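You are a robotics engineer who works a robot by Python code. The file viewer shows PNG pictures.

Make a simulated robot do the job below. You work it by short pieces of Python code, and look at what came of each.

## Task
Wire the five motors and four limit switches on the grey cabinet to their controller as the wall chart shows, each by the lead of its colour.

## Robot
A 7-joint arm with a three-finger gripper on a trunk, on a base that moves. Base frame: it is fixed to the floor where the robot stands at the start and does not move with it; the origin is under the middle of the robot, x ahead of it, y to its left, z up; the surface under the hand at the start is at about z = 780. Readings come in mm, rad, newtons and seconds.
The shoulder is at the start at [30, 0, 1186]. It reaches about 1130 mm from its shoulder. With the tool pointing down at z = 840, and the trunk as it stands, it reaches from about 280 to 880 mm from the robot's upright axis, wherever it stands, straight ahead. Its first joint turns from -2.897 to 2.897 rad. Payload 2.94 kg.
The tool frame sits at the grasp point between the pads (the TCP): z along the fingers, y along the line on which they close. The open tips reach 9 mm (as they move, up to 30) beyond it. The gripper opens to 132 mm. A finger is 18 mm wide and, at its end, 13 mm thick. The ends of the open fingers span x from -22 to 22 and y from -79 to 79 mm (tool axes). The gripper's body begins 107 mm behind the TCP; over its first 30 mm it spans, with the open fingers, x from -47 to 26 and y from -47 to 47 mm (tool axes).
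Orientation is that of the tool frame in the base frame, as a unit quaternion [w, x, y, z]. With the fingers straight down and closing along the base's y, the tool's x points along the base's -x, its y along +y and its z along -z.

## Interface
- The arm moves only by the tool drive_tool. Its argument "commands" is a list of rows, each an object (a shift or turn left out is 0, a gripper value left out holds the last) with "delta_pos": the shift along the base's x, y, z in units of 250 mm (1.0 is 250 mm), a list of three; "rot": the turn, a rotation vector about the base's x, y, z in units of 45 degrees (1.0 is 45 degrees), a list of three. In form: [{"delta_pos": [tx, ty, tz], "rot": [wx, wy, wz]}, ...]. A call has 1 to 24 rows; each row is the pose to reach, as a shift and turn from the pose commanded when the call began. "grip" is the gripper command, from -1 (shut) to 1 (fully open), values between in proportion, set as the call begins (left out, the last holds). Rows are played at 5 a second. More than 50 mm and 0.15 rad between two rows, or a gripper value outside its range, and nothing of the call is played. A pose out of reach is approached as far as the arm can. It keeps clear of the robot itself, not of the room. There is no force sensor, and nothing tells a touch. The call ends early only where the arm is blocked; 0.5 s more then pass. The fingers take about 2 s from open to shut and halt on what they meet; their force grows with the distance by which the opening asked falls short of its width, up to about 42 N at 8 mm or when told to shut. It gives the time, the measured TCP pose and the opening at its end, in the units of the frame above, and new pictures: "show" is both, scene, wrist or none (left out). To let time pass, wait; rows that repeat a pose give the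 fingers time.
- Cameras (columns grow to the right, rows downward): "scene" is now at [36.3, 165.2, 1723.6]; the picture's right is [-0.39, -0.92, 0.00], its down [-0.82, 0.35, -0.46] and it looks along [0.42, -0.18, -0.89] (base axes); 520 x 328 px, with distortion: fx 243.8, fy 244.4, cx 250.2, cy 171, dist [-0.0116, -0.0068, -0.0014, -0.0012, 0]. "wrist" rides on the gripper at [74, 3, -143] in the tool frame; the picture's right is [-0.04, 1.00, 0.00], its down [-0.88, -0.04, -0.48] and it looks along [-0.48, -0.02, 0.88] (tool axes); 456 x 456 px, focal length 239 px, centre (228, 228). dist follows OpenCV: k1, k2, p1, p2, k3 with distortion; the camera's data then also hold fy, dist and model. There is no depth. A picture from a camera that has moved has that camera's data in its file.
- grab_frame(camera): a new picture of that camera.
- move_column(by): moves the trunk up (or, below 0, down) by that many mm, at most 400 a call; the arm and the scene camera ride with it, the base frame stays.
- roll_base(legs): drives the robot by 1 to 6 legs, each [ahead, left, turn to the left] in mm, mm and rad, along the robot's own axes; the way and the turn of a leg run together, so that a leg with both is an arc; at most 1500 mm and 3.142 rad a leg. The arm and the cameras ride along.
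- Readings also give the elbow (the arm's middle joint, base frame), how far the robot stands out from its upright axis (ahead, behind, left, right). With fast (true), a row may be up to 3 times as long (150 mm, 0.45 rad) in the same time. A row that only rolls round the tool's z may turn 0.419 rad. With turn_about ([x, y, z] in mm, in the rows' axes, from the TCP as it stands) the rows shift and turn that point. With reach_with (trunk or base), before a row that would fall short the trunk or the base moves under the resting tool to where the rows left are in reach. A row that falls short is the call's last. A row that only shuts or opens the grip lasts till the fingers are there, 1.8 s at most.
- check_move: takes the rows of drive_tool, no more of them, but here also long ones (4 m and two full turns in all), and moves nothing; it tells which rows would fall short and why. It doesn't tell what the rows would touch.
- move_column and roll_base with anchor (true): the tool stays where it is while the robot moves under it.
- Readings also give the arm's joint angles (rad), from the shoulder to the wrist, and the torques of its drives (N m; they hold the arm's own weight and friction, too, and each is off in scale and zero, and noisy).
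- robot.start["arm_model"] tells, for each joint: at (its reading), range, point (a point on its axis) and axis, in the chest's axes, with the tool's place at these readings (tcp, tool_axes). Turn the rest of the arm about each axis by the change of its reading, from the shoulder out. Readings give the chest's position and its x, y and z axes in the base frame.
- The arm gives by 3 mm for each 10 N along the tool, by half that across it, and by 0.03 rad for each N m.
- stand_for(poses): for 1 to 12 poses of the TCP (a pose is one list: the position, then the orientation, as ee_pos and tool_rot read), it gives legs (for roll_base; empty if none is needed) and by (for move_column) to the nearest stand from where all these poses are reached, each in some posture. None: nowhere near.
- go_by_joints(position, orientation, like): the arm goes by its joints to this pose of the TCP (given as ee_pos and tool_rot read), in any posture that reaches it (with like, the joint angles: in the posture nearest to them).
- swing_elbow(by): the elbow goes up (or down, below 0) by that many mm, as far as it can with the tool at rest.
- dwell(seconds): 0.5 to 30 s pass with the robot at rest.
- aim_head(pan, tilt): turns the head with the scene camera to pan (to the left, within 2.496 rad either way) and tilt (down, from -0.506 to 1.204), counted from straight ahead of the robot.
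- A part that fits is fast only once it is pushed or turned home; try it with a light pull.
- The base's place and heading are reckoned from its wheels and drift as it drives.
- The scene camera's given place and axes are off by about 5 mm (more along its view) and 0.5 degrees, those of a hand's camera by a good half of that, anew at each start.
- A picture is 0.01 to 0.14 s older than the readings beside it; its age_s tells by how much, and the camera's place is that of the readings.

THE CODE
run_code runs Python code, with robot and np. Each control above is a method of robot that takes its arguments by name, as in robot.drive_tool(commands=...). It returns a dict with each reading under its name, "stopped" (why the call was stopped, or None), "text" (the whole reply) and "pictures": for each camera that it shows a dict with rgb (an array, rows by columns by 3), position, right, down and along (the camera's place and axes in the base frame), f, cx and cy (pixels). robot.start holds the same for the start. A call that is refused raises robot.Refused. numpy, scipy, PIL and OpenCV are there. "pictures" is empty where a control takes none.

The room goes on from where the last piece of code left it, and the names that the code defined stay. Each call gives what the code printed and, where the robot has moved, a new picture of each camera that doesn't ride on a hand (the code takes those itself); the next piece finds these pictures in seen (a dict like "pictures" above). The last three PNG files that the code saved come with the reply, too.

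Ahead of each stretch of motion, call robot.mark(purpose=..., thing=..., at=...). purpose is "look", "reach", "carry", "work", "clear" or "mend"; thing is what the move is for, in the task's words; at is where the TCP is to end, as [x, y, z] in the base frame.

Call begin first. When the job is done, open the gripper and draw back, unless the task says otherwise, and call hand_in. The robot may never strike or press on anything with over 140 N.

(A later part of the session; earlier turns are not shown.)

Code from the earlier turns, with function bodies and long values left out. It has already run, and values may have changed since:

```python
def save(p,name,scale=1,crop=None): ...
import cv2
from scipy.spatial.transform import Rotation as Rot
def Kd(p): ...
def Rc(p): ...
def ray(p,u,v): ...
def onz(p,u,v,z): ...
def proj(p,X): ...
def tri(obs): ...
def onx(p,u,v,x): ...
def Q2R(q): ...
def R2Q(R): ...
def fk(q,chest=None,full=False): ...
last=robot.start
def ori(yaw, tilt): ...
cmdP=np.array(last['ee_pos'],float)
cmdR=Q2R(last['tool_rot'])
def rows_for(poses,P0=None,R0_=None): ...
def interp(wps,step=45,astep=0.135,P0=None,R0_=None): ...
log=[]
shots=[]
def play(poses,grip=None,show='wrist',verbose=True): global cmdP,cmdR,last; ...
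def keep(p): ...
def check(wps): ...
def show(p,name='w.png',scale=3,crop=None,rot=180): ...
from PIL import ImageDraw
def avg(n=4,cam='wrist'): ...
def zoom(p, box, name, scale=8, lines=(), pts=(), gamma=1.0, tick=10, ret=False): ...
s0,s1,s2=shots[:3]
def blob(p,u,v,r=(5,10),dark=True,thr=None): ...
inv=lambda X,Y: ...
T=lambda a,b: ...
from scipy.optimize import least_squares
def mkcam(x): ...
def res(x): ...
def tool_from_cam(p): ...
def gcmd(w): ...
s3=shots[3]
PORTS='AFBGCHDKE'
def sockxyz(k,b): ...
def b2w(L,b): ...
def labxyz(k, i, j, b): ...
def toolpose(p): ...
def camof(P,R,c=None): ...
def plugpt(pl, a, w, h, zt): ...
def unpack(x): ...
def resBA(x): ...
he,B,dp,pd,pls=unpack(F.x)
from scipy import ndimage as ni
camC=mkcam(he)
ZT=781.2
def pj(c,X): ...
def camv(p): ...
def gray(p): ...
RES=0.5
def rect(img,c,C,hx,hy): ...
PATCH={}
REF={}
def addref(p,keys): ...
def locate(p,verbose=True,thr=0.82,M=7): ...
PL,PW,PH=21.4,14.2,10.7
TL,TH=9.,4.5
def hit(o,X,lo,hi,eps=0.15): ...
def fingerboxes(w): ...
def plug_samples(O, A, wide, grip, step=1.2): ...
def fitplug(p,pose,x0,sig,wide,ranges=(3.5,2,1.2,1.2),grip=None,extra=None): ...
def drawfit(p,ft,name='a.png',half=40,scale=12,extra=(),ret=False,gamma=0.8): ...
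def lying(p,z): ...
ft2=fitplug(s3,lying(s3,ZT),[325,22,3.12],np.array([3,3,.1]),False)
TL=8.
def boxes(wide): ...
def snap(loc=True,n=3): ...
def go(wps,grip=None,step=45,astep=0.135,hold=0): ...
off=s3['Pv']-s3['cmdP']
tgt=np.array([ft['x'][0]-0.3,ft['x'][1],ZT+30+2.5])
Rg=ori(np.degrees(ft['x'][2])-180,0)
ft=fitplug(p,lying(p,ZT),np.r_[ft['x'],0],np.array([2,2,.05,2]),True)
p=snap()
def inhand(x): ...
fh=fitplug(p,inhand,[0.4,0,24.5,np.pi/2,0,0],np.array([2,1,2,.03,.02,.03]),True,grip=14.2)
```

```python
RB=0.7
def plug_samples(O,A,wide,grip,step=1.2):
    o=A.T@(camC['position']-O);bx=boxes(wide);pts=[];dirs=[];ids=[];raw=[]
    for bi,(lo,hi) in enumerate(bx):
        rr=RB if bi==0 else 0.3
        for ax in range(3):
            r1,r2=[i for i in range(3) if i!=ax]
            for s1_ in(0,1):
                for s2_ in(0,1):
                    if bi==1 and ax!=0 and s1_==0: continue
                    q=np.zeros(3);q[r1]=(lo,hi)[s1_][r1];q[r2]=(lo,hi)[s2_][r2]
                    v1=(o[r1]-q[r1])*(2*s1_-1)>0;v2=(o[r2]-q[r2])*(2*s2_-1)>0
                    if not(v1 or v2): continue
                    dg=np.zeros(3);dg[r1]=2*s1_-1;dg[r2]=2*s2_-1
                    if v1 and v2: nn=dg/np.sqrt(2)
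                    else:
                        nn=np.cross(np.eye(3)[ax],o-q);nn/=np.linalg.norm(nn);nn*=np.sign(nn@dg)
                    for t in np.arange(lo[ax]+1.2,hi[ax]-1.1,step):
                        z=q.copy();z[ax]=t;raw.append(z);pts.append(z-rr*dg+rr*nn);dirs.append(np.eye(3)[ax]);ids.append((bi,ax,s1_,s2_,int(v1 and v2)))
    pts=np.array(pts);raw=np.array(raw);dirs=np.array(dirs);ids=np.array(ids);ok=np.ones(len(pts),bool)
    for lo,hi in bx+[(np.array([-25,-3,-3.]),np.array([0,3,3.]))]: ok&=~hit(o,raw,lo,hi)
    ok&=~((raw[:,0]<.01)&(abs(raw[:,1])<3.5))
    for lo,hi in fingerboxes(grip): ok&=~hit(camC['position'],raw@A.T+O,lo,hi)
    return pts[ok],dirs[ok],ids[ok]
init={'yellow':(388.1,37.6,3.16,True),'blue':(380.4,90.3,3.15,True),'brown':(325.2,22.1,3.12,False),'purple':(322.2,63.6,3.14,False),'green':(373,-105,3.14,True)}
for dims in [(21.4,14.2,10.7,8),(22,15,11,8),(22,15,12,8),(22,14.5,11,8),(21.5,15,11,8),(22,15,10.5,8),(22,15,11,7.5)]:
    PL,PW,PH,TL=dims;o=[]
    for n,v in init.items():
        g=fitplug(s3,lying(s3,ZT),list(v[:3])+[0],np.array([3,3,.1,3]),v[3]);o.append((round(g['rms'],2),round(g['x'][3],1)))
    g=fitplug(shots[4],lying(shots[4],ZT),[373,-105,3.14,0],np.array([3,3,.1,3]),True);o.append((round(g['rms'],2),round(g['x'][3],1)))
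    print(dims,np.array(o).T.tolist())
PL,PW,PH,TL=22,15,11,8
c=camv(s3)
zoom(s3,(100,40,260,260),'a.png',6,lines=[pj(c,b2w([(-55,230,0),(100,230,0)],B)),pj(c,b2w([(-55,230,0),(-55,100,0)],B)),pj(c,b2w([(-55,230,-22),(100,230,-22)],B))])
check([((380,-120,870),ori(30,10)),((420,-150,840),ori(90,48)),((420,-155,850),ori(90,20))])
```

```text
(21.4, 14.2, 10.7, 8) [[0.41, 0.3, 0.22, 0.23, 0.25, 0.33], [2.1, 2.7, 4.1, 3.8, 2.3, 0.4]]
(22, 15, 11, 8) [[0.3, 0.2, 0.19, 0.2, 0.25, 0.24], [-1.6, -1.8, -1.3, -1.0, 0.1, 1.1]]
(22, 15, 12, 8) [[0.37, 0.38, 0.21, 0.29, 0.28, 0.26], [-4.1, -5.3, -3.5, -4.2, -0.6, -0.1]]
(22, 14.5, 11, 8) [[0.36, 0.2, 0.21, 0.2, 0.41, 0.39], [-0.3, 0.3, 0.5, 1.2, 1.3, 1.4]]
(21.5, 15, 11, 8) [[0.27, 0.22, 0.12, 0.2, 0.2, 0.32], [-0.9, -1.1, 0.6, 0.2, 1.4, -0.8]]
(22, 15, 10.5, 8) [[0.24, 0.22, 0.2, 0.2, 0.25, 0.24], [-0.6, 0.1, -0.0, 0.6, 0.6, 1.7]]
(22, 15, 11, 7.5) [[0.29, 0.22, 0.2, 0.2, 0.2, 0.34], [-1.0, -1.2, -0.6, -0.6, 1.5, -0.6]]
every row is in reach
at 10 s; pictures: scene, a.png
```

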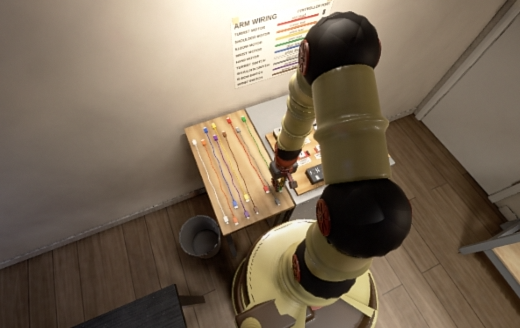

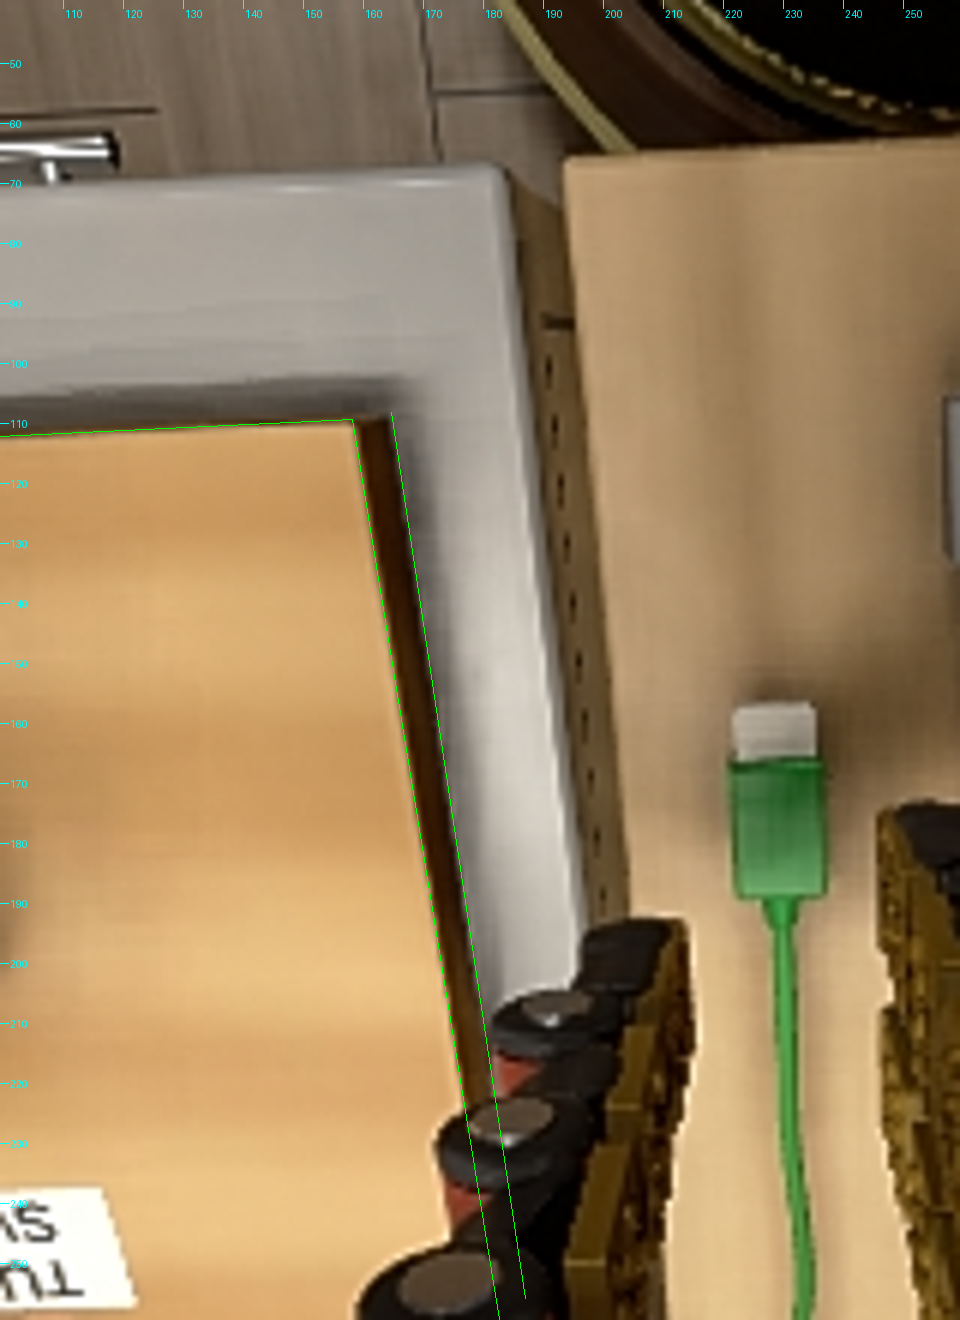

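```python
PL,PW,PH,TL=21.8,15,10.7,8
from scipy.interpolate import PchipInterpolator
PV=np.array([6.5,0,24.7])
st={'yaw':-0.3,'tilt':0.}
def state(pt=PV): return np.r_[cmdP+cmdR.apply(pt),st['yaw'],st['tilt']]
def path(wps,pt=PV,step=42,astep=0.138,ease=True,start=None):
    # wps: (x,y,z,yaw,tilt) of the tool point pt; a smooth curve through them
    W=np.array([state(pt) if start is None else start]+[list(w) for w in wps],float)
    def pose(w): R=ori(w[3],w[4]);return w[:3]-R.apply(pt),R
    def cost(a,b): A,B_=pose(a),pose(b);return max(np.linalg.norm(A[0]-B_[0])/step,np.hypot(*np.radians(a[3:]-b[3:]))/astep)
    s=np.r_[0,np.cumsum([max(cost(W[i],W[i+1]),1e-3)**.7 for i in range(len(W)-1)])]
    cur=PchipInterpolator(s,W);D=cur(np.linspace(0,s[-1],300))
    c=np.r_[0,np.cumsum([cost(D[i],D[i+1])+1e-9 for i in range(299)])]
    T=c[-1]
    if ease and T>2:
        n=int(np.ceil(T+1.1));wts=np.ones(n);wts[0]=.6;wts[-1]=.35
    else: wts=np.ones(max(1,int(np.ceil(T))))
    tt=np.cumsum(wts)/wts.sum()*T
    ws=np.array([np.interp(tt,c,D[:,i]) for i in range(5)]).T
    return [pose(w) for w in ws],W[-1]
def move(wps,pt=PV,grip=None,hold=0,verbose=True,**k):
    ps_,w=path(wps,pt,**k);r=play(ps_+[ps_[-1]]*hold,grip=grip,show=None,verbose=verbose);st['yaw'],st['tilt']=w[3],w[4];return r
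EY=b2w((63,230,0),B)[1];ZB=B[2]
robot.mark(purpose='carry',thing='green lead, first plug: stand it upright at the board edge',at=[420,-150,835])
w0=state()
move([(w0[0]+3,w0[1],w0[2]+25,3,2),(400,-118,845,50,25),(420,EY+24,835,88,46),(420,EY+24,ZB+11,90,48)])
p=snap();show(p)
fh=fitplug(p,inhand,[0.2,0,24.5,np.pi/2,0,0],np.array([1.5,1,1,.05,.02,.03]),True,grip=15);print(fh['x'],fh['sd'],fh['rms']);drawfit(p,fh,half=45,scale=10)
print('pivot at',p['Pv']+p['Rv'].apply(PV)-[0,EY,ZB])
```

```text
t 13.4 pos [416.9, -147.8, 837.6] err [-3.1  -0.09  1.96] rot err deg [ 0.24 -0.05 -0.29] grip 15.2 q [0.735, 0.204, 1.365, 1.033, 0.628, 1.244, -2.731]
no board patches; P [ 417.03 -148.29  837.96] vs cmd [-2.97 -0.58  2.32]
[-0.    0.77 24.25  1.54  0.    0.03] [0.32 0.2  0.88 0.03 0.02 0.01] 0.26142649458928663
pivot at [417.12  23.49  13.37]
at 13 s; pictures: scene, w.png, a.png
```

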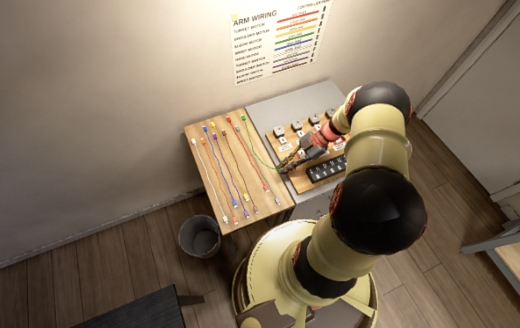

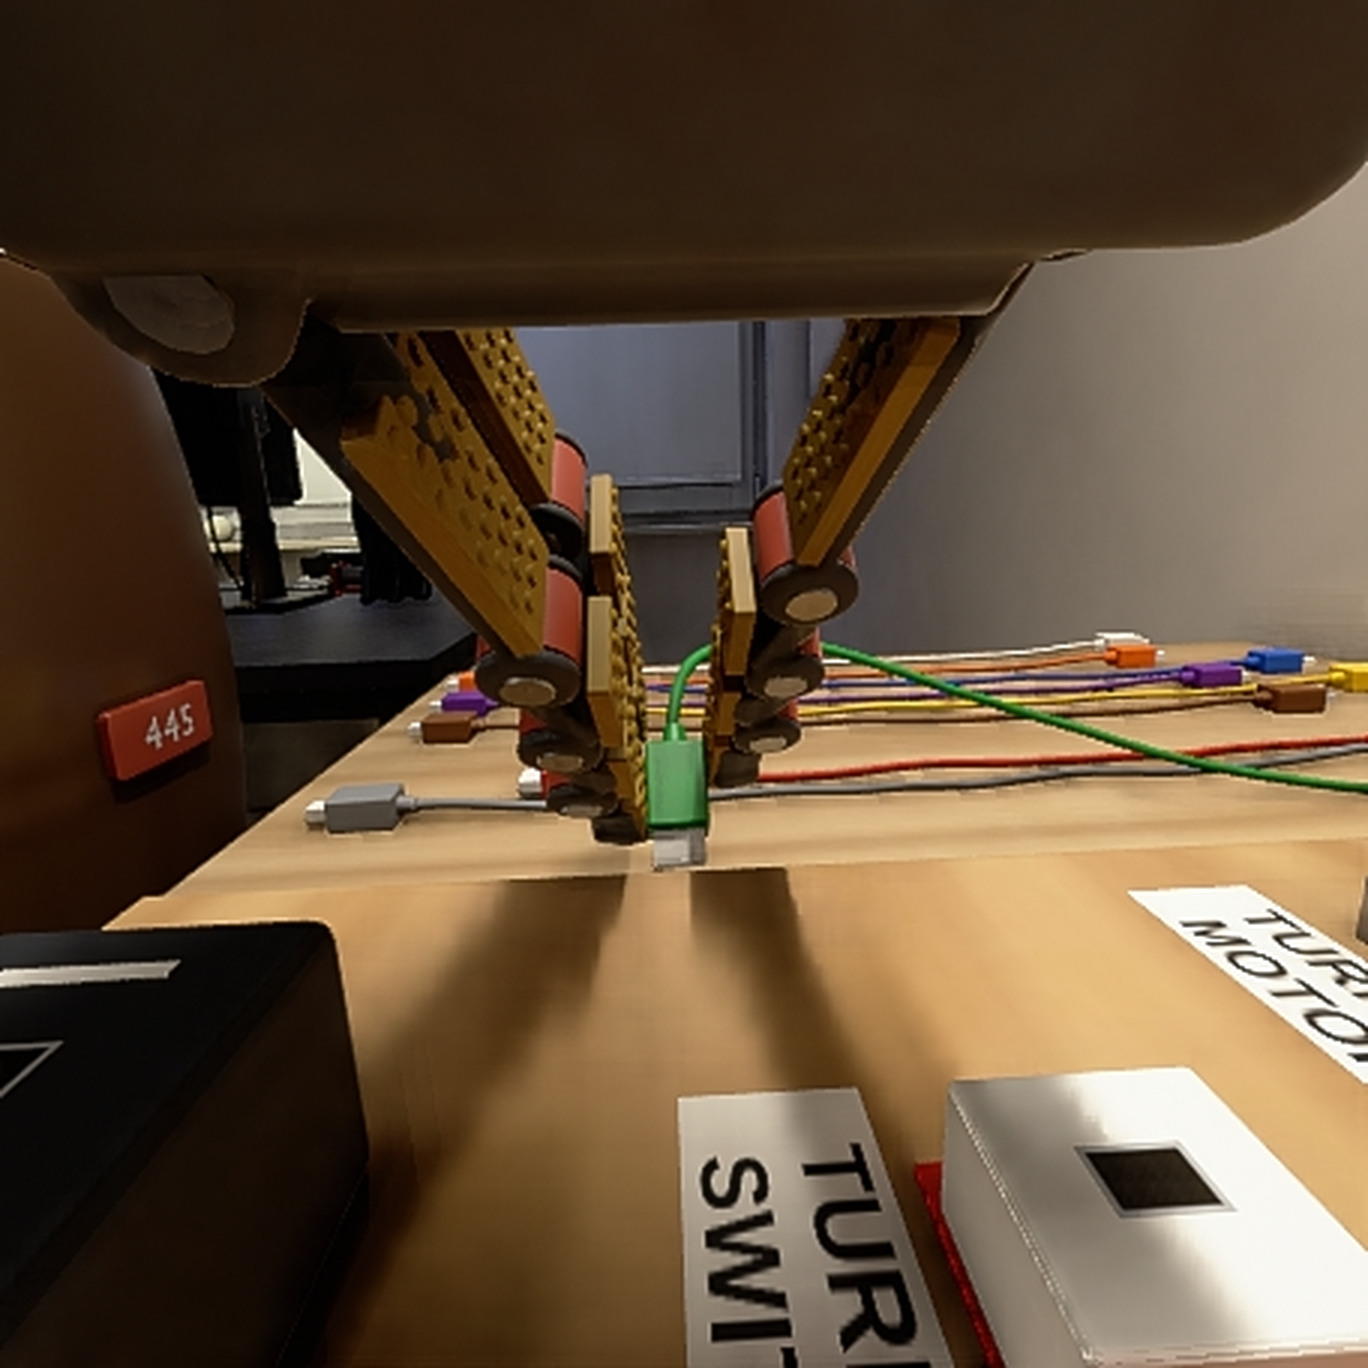

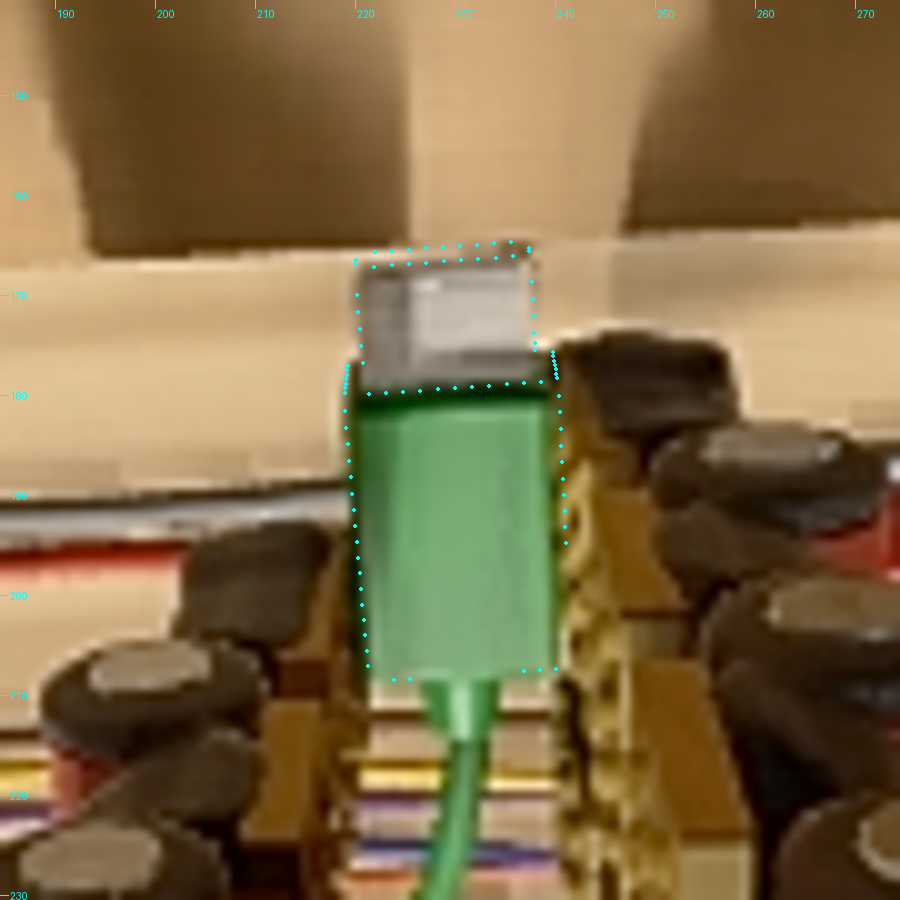

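```python
off=p['Pv']-p['cmdP'];print(off)
def pivot_path(E,yaw,off,lam_end=20,prof=((18,10.5,48),(13.7,14,46),(8.3,17,36),(2.25,19.5,None))):
    b=np.array([np.cos(np.radians(yaw)),np.sin(np.radians(yaw)),0])  # 'back' direction
    return [list(np.array(E)+b*d+[0,0,e]-off)+[yaw,lam_end if l is None else l] for d,e,l in prof]
robot.mark(purpose='work',thing='green lead, first plug: swivel it upright against the board edge',at=[420,-157,848])
move(pivot_path((420,EY,ZB),90,off*[0,1,1]),step=4,astep=0.05)
p=snap()
def swung(al,pv=PV,a0=6.5):
    al=np.radians(al);return [pv[0]-a0*np.sin(al),0,pv[2]-a0*np.cos(al),al,0,0]
fh=fitplug(p,inhand,swung(22),np.array([2,1,2,.15,.02,.03]),True,grip=15);print(fh['x'],np.degrees(fh['x'][3]),fh['sd'],fh['rms']);drawfit(p,fh,half=45,scale=10)
print('pivot at',p['Pv']+p['Rv'].apply(PV)-[0,EY,ZB]);show(p)
```

```text
[-2.97 -0.58  2.32]
t 16.5 pos [417.2, -153.1, 847.8] err [-2.8   4.11  1.91] rot err deg [ 0.7  -0.01  0.08] grip 14.6 q [0.576, -0.14, 1.421, 1.274, 0.415, 0.833, -2.468]
located n 3 med px 0.17 P [ 417.   -152.77  847.09] vs read [ 0.01  1.23 -0.14] [ 0.01  0.04 -0.13] sd [0.25 0.22 0.51] vs cmd [-3.    4.45  1.2 ] [ 0.63  0.08 -0.05]
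[ 3.22 -0.13 17.84  0.32  0.01  0.02] 18.29840555298072 [0.62 0.12 1.24 0.02 0.02 0.01] 0.17752688126145552
pivot at [416.96   7.56  18.4 ]
at 17 s; pictures: scene, a.png, w.png
```

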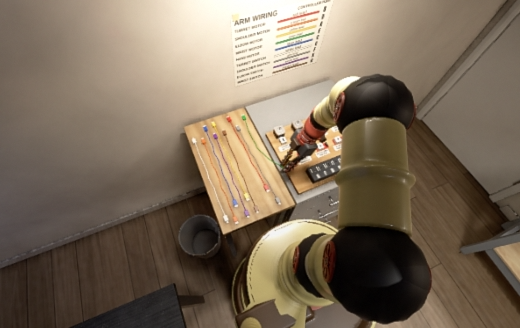

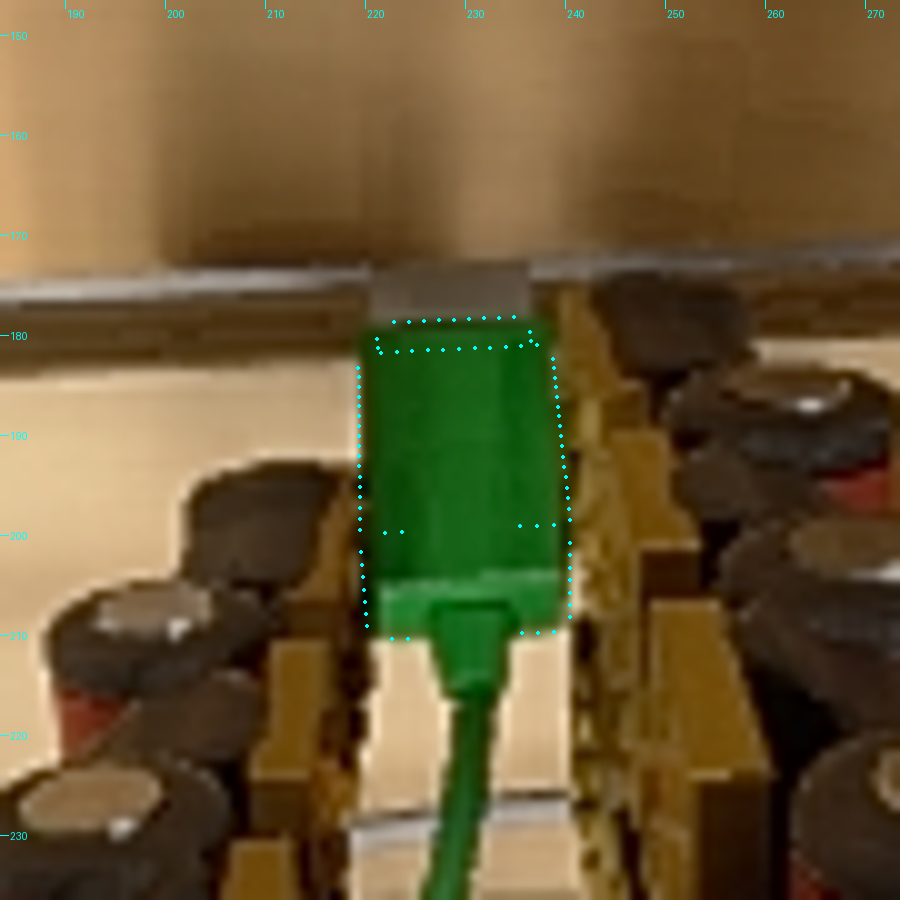

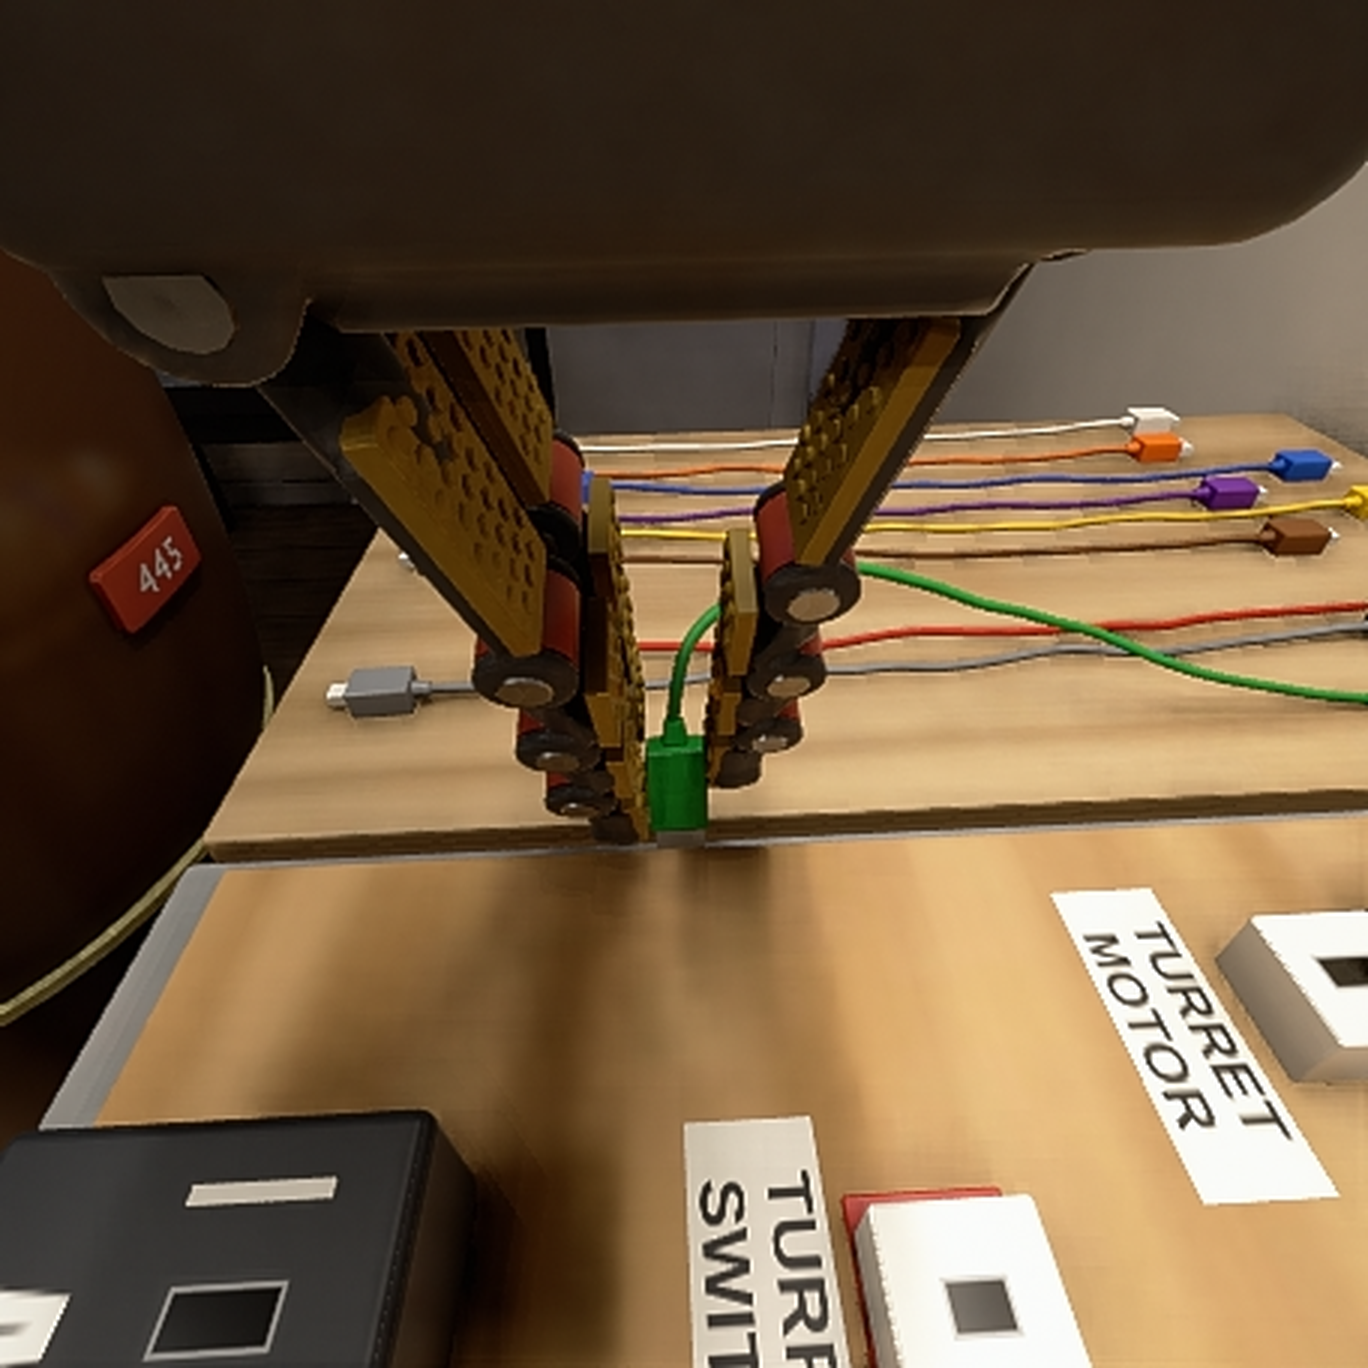

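```python
def score(p,ft):
    img=np.sqrt(p['rgb'].astype(np.float32)/255);pts,dirs,ids=plug_samples(ft['O'],ft['A'],ft['wide'],15)
    m=ids[:,1]==1;pts,dirs=pts[m],dirs[m]
    uv=pj(camC,pts@ft['A'].T+ft['O']).astype(np.float32)
    a=cv2.remap(img,uv[:,:1],uv[:,1:]-.7,cv2.INTER_CUBIC);b=cv2.remap(img,uv[:,:1],uv[:,1:]+.7,cv2.INTER_CUBIC)
    g=np.linalg.norm(a-b,axis=2)[:,0];o=[]
    for k in sorted(set(map(tuple,ids[m]))): o.append(np.median(g[(ids[m]==k).all(1)]))
    return np.round(o,2)
for al in (25,35,45,55):
    g=fitplug(p,inhand,swung(al),np.array([2,1,2,.15,.02,.03]),True,grip=15,ranges=(2.5,1.5,1.2));print(al,g['x'],np.degrees(g['x'][3]),g['rms'],score(p,g))
    if al==45: fh=g
drawfit(p,fh,half=30,scale=14)
def jac(q):
    P,R,pts=fk(q,full=True);J=np.zeros((6,7))
    for i in range(7):
        d=np.array(q,float);d[i]+=1e-4;P2,R2=fk(d);J[:3,i]=(P2-P)/1e-4/1000;J[3:,i]=Rot.from_matrix(R2@R.T).as_rotvec()/1e-4
    return J
for l in log[-4:]: print(l['joint angles'],l['joint torques'])
print(jac(last['joint angles']))
W=lambda p,ft,q:p['Pv']+p['Rv'].apply(ft['O']+ft['A']@np.array(q))
print('tongue top root/tip',W(p,fh,(PL,0,TH/2))-[0,EY,ZB],W(p,fh,(PL+TL,0,TH/2))-[0,EY,ZB])
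```

```text
25 [ 1.75 -0.12 18.24  0.6   0.    0.01] 34.591947484423834 0.2210814074631648 [0.67 0.05 0.4  0.12]
35 [ 1.22 -0.11 19.11  0.62  0.    0.01] 35.805426407284656 0.23611649063185491 [0.68 0.12 0.38 0.12]
45 [ 0.63  0.01 19.87  0.66  0.    0.02] 37.60022618970322 0.26871110760784656 [0.65 0.32 0.37 0.12]
55 [ 1.64  0.03 21.08  1.01  0.    0.  ] 57.6705956496695 0.29316342664930306 [0.11 0.45 0.04 0.01]
[0.293, 0.182, 0.857, 1.96, 0.0, 0.14, -0.265] [-1.04, -19.92, -16.7, -2.96, 0.07, 0.16, -0.11]
[0.298, 0.182, 0.855, 1.96, -0.009, 0.145, -0.283] [-1.42, -19.57, -16.74, -3.35, 0.03, 0.08, -0.07]
[0.735, 0.204, 1.365, 1.033, 0.628, 1.244, -2.731] [-1.86, -24.6, -21.04, -5.94, 0.55, 1.8, 0.04]
[0.576, -0.14, 1.421, 1.274, 0.415, 0.833, -2.468] [2.44, -21.28, -25.26, -10.02, -1.02, -1.29, -0.03]
[[-0.15 -0.27 -0.46 -0.48  0.15 -0.17 -0.  ]
 [-0.38  0.18  0.3   0.31  0.12  0.2   0.  ]
 [ 0.   -0.41 -0.44 -0.21  0.04  0.07  0.  ]
 [ 0.    0.54  0.54  0.54  0.46  0.78  0.  ]
 [-0.    0.84  0.84  0.84 -0.3   0.58  0.35]
 [-1.   -0.   -0.   -0.   -0.83  0.22 -0.94]]
tongue top root/tip [417.26   2.83   4.8 ] [417.37   0.49  -2.85]
at 17 s; pictures: a.png
```

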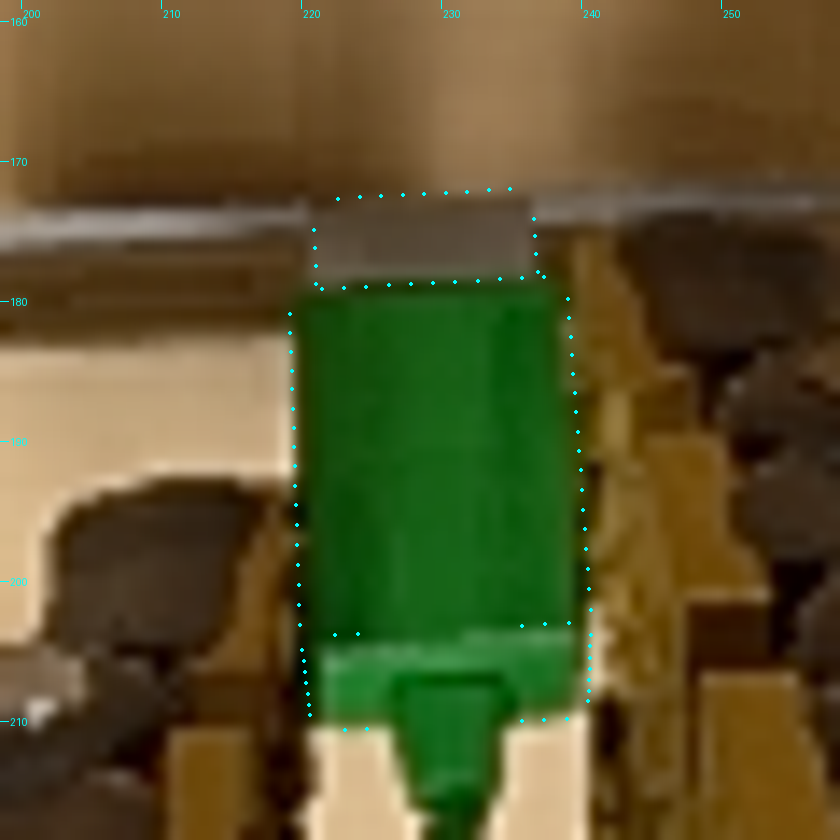

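```python
w0=state()
move([w0+[0,-7,-0.5,0,0]],step=2.5)
p=snap()
def fithand(p,wide,als=(10,20,30,40),pvs=((4.5,0,25),),ranges=(2.5,1.5,1.2),verbose=True,extra=None):
    best=None
    for pv in pvs:
      for al in als:
        g=fitplug(p,inhand,swung(al,np.array(pv)),np.array([2.5,1,1.2,.2,.02,.03]),wide,grip=15,ranges=ranges,extra=extra);sc=score(p,g);g['sc']=np.sqrt(np.minimum(sc,.3)).sum()
        if verbose: print(al,g['x'],'%.1f'%np.degrees(g['x'][3]),'%.2f'%g['rms'],sc,'%.2f'%g['sc'])
        if best is None or g['sc']>best['sc']: best=g
    return best
fh=fithand(p,True);drawfit(p,fh,half=30,scale=14)
print('tongue top root/tip',W(p,fh,(PL,0,TH/2))-[0,EY,ZB],W(p,fh,(PL+TL,0,TH/2))-[0,EY,ZB],last['joint torques'])
```

```text
t 17.8 pos [416.9, -161.4, 845.5] err [-3.1   2.81  0.11] rot err deg [0.7  0.15 0.11] grip 15.1 q [0.59, -0.126, 1.415, 1.262, 0.408, 0.84, -2.475]
located n 4 med px 0.09 P [ 417.4  -161.4   846.47] vs read [ 0.77 -0.11  0.52] [ 0.03 -0.06 -0.07] sd [0.2  0.13 0.48] vs cmd [-2.6   2.81  1.08] [ 0.7   0.1  -0.04]
10 [ 1.12  0.53 19.25  0.26 -0.01  0.02] 15.1 0.26 [0.7  0.49 0.05 0.33] 1.87
20 [ 1.    0.47 19.03  0.41 -0.01  0.  ] 23.3 0.22 [0.69 0.57 0.35 0.07] 1.91
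30 [ 0.79  0.48 19.45  0.41 -0.01  0.  ] 23.6 0.27 [0.69 0.49 0.36 0.07] 1.91
40 [-0.28  0.48 20.52  0.48 -0.01  0.01] 27.5 0.18 [0.71 0.33 0.37 0.11] 1.97
tongue top root/tip [417.09  -1.     2.72] [417.16  -1.94  -5.23] [2.46, -20.69, -24.66, -10.15, -0.8, -1.16, -0.09]
at 18 s; pictures: scene, a.png
```

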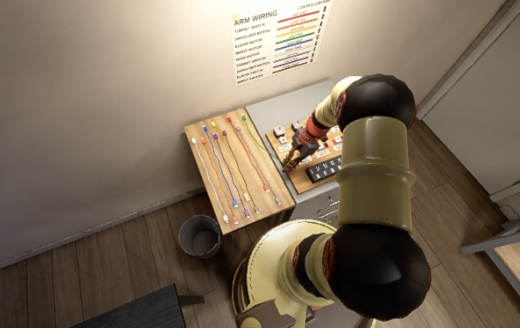

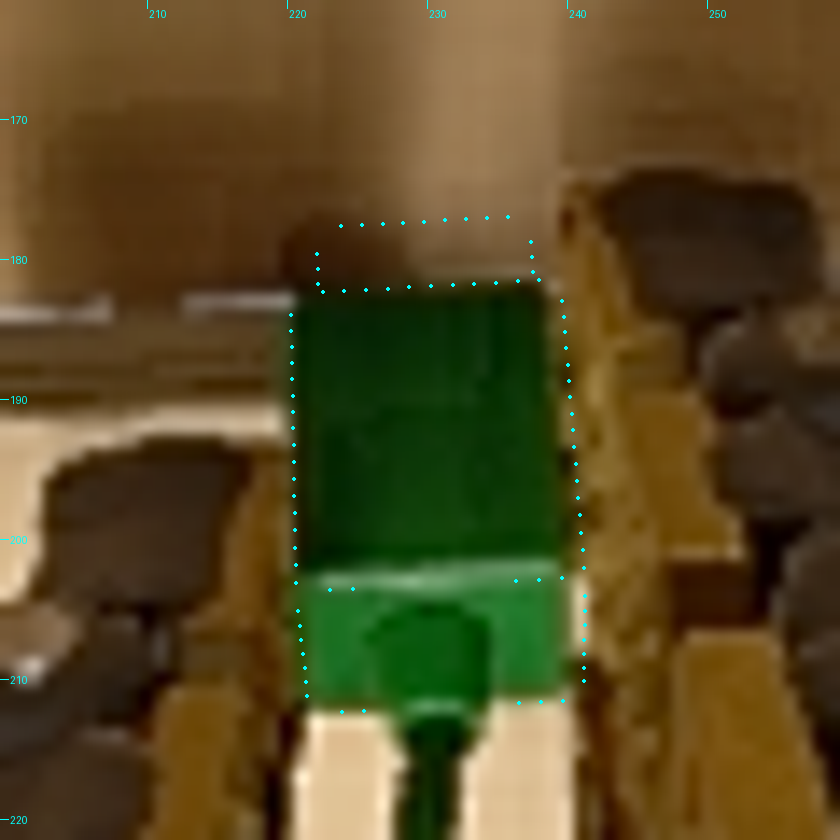

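```python
def tipof(ft): return ft['O']+ft['A']@np.array([PL+TL,0,0])
fh=fitplug(p,inhand,[0.6,0.4,19.7,np.radians(24.5),0,0],np.array([.5,.5,.5,.02,.02,.02]),True,grip=15,ranges=(1.2,))
TP=tipof(fh);print(TP,np.degrees(fh['x'][3]))
S=sockxyz('m4',B);print(S)
robot.mark(purpose='carry',thing='green lead, first plug to the wrist motor',at=[547,-485,870])
w0=state(TP);lam=np.degrees(fh['x'][3])
move([w0+[0,10,18,0,0],(500,-200,905,90,22),(590,-350,960,90,lam),(590,-495,965,90,lam),(S[0],S[1],S[2]+50,90.1,lam),(S[0]+1,S[1],S[2]+12,90.1,lam)],pt=TP)
p=snap();show(p)
fh=fithand(p,True,als=(20,25,30),pvs=((3,0,25.5),));drawfit(p,fh,half=40,scale=12)
print('tip-socket',W(p,fh,(PL+TL,0,0))-S)
```

```text
[12.87  0.39 46.85] 24.288858518477515
[ 547.16 -477.42  821.26]
t 22.2 pos [548.9, -486.2, 884.5] err [ 0.33 -1.24  3.25] rot err deg [ 0.21  0.03 -0.26] grip 15.1 q [0.859, 0.86, 0.665, 0.496, 0.276, 1.45, -2.506]
located n 20 med px 0.08 P [ 548.18 -486.78  884.04] vs read [-0.28 -0.37 -0.33] [0.05 0.22 0.03] sd [0.19 0.16 0.36] vs cmd [-0.39 -1.82  2.79] [ 0.16  0.31 -0.25]
20 [ 1.03  0.44 18.69  0.38  0.    0.03] 22.0 0.21 [0.23 0.89 0.57 0.64] 2.12
25 [ 0.82  0.37 19.25  0.39  0.    0.02] 22.2 0.25 [0.2  0.9  0.58 0.63] 2.09
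30 [ 0.62  0.36 19.6   0.39  0.    0.02] 22.4 0.26 [0.19 0.85 0.55 0.64] 2.08
tip-socket [ 1.14 -1.29 15.58]
at 22 s; pictures: scene, w.png, a.png
```

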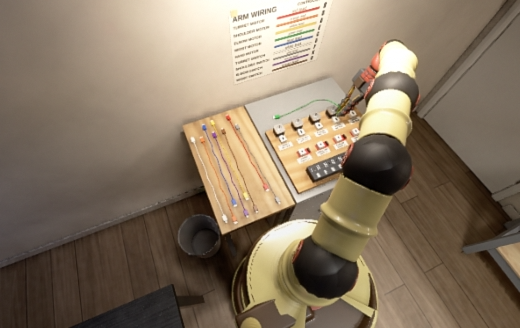

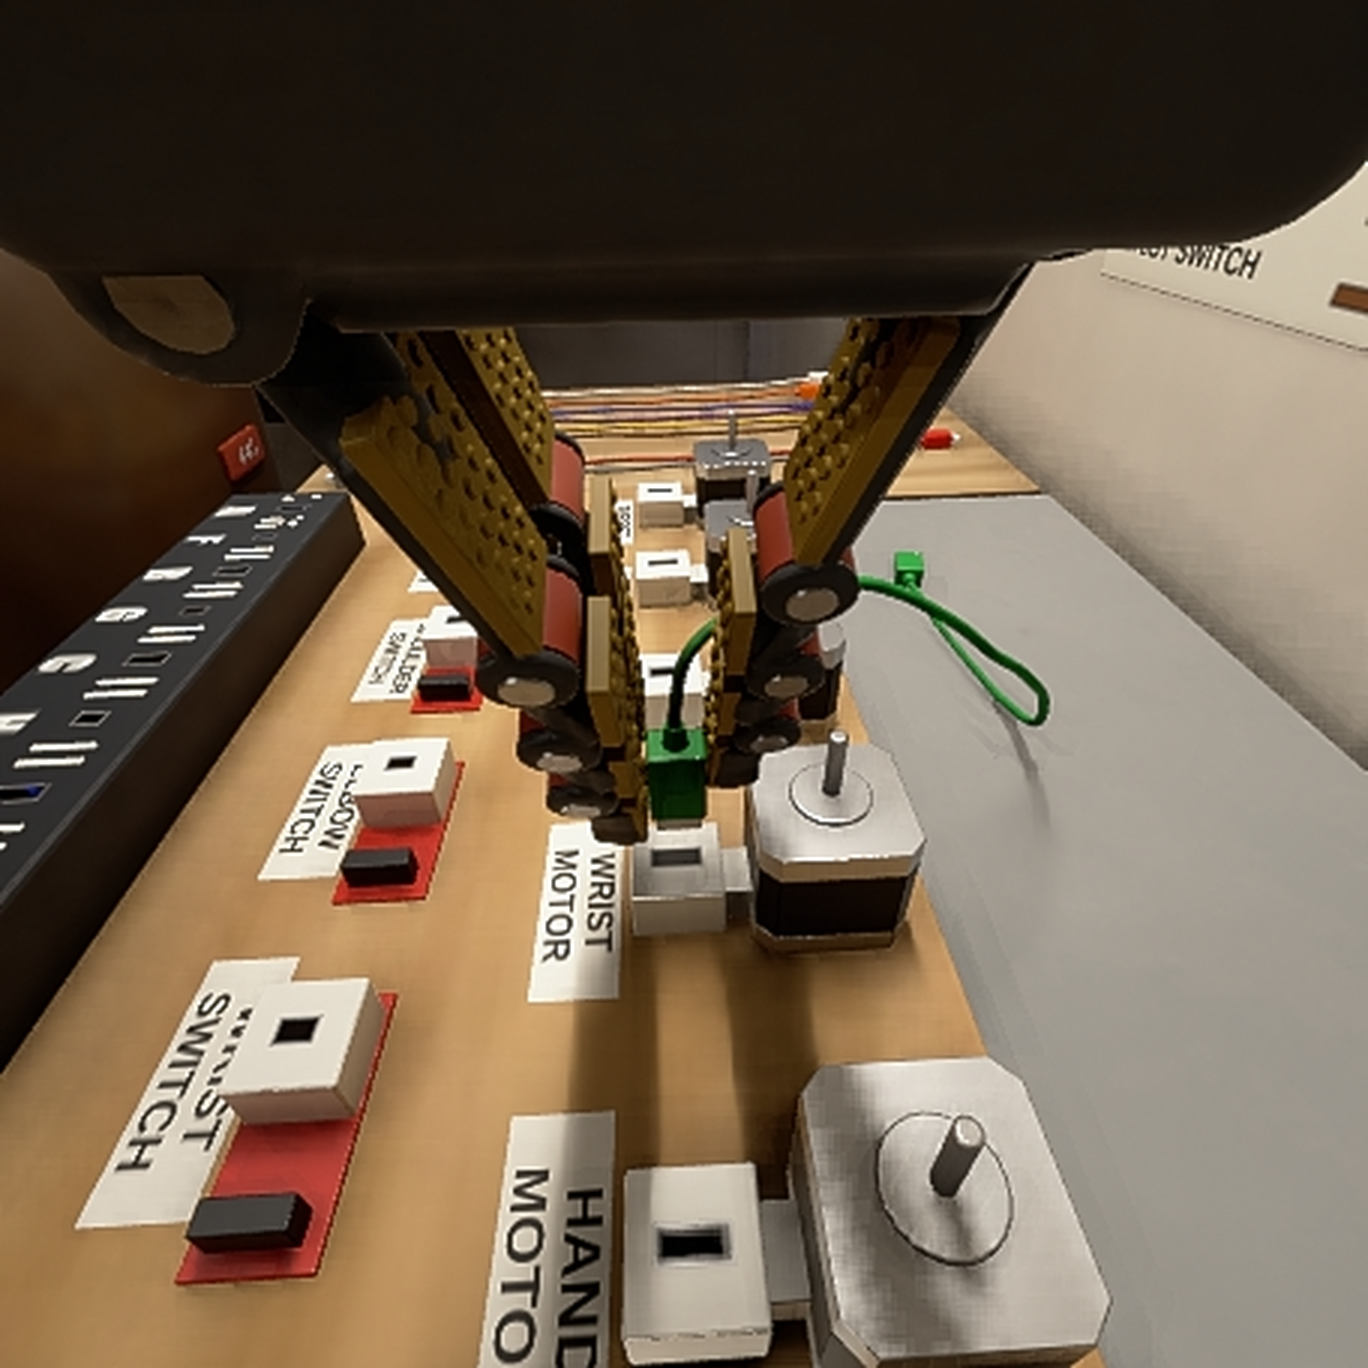

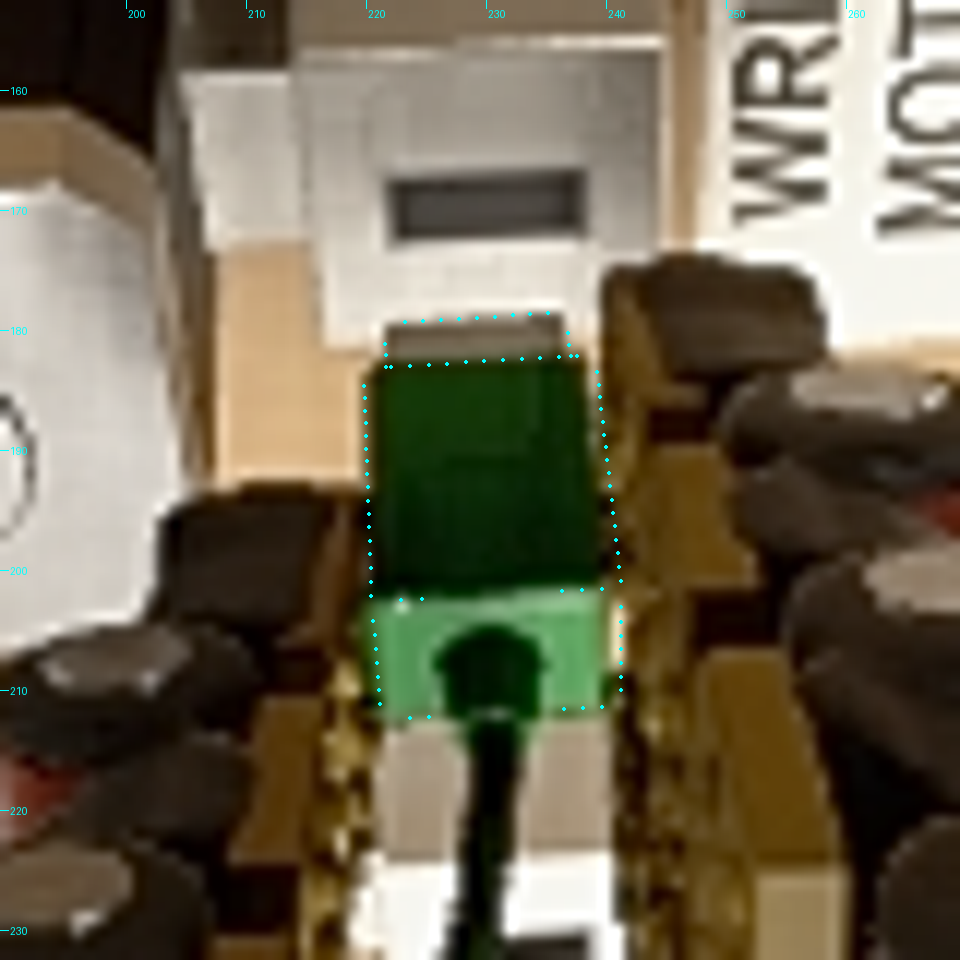

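```python
pc_=shots[-2]
def slotline(c,k,hw=None,ht=2.75):
    hw=(6.75 if k in 'ABCDE' or k[0]=='m' else 4.2) if hw is None else hw
    S=sockxyz(k,B);return pj(c,S+np.array([(-hw,-ht,0),(hw,-ht,0),(hw,ht,0),(-hw,ht,0),(-hw,-ht,0)]))
for z in (18.5,19.5,20.5,21.5):
    g=fitplug(p,inhand,[0.8-(z-19.25)*.44,0.4,z,np.radians(22.5),0,0],np.array([2,1,.01,.1,.02,.03]),True,grip=15,ranges=(1.5,1.2))
    a=W(pc_,g,(PL,0,TH/2))-[0,EY,ZB];b=W(pc_,g,(PL+TL,0,TH/2))-[0,EY,ZB]
    print(z,g['x'],'%.1f'%np.degrees(g['x'][3]),'%.2f'%g['rms'],'contact',a[1:],b[1:],'tip-socket',W(p,g,(PL+TL,0,0))-S)
c=camv(p)
zoom(p,(205,150,255,195),'a.png',20,lines=[slotline(c,'m4')])
zoom(p,(195,15,265,85),'b.png',14,lines=[slotline(c,'m5')])
print(onz(c,203.7,180,841.3)-S,onz(c,206,175,821)-S)
zoom(p,(130,240,180,290),'c.png',16)
```

```text
18.5 [ 1.16  0.47 18.5   0.38  0.    0.03] 21.8 0.18 contact [-0.92  3.73] [-1.08 -4.27] tip-socket [ 1.07 -1.39 15.7 ]
19.5 [ 0.71  0.43 19.5   0.39 -0.    0.02] 22.2 0.25 contact [-0.3   2.97] [-0.51 -5.02] tip-socket [ 1.06 -0.78 14.96]
20.5 [ 0.34  0.4  20.5   0.39 -0.    0.02] 22.4 0.26 contact [0.33 2.18] [ 0.09 -5.82] tip-socket [ 1.12 -0.13 14.2 ]
21.5 [ 0.07  0.36 21.5   0.39 -0.    0.03] 22.4 0.21 contact [0.96 1.34] [ 0.73 -6.66] tip-socket [ 1.17  0.56 13.41]
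[21.03 -7.58 20.04] [21.27  4.75 -0.26]
at 22 s; pictures: a.png, b.png, c.png
```

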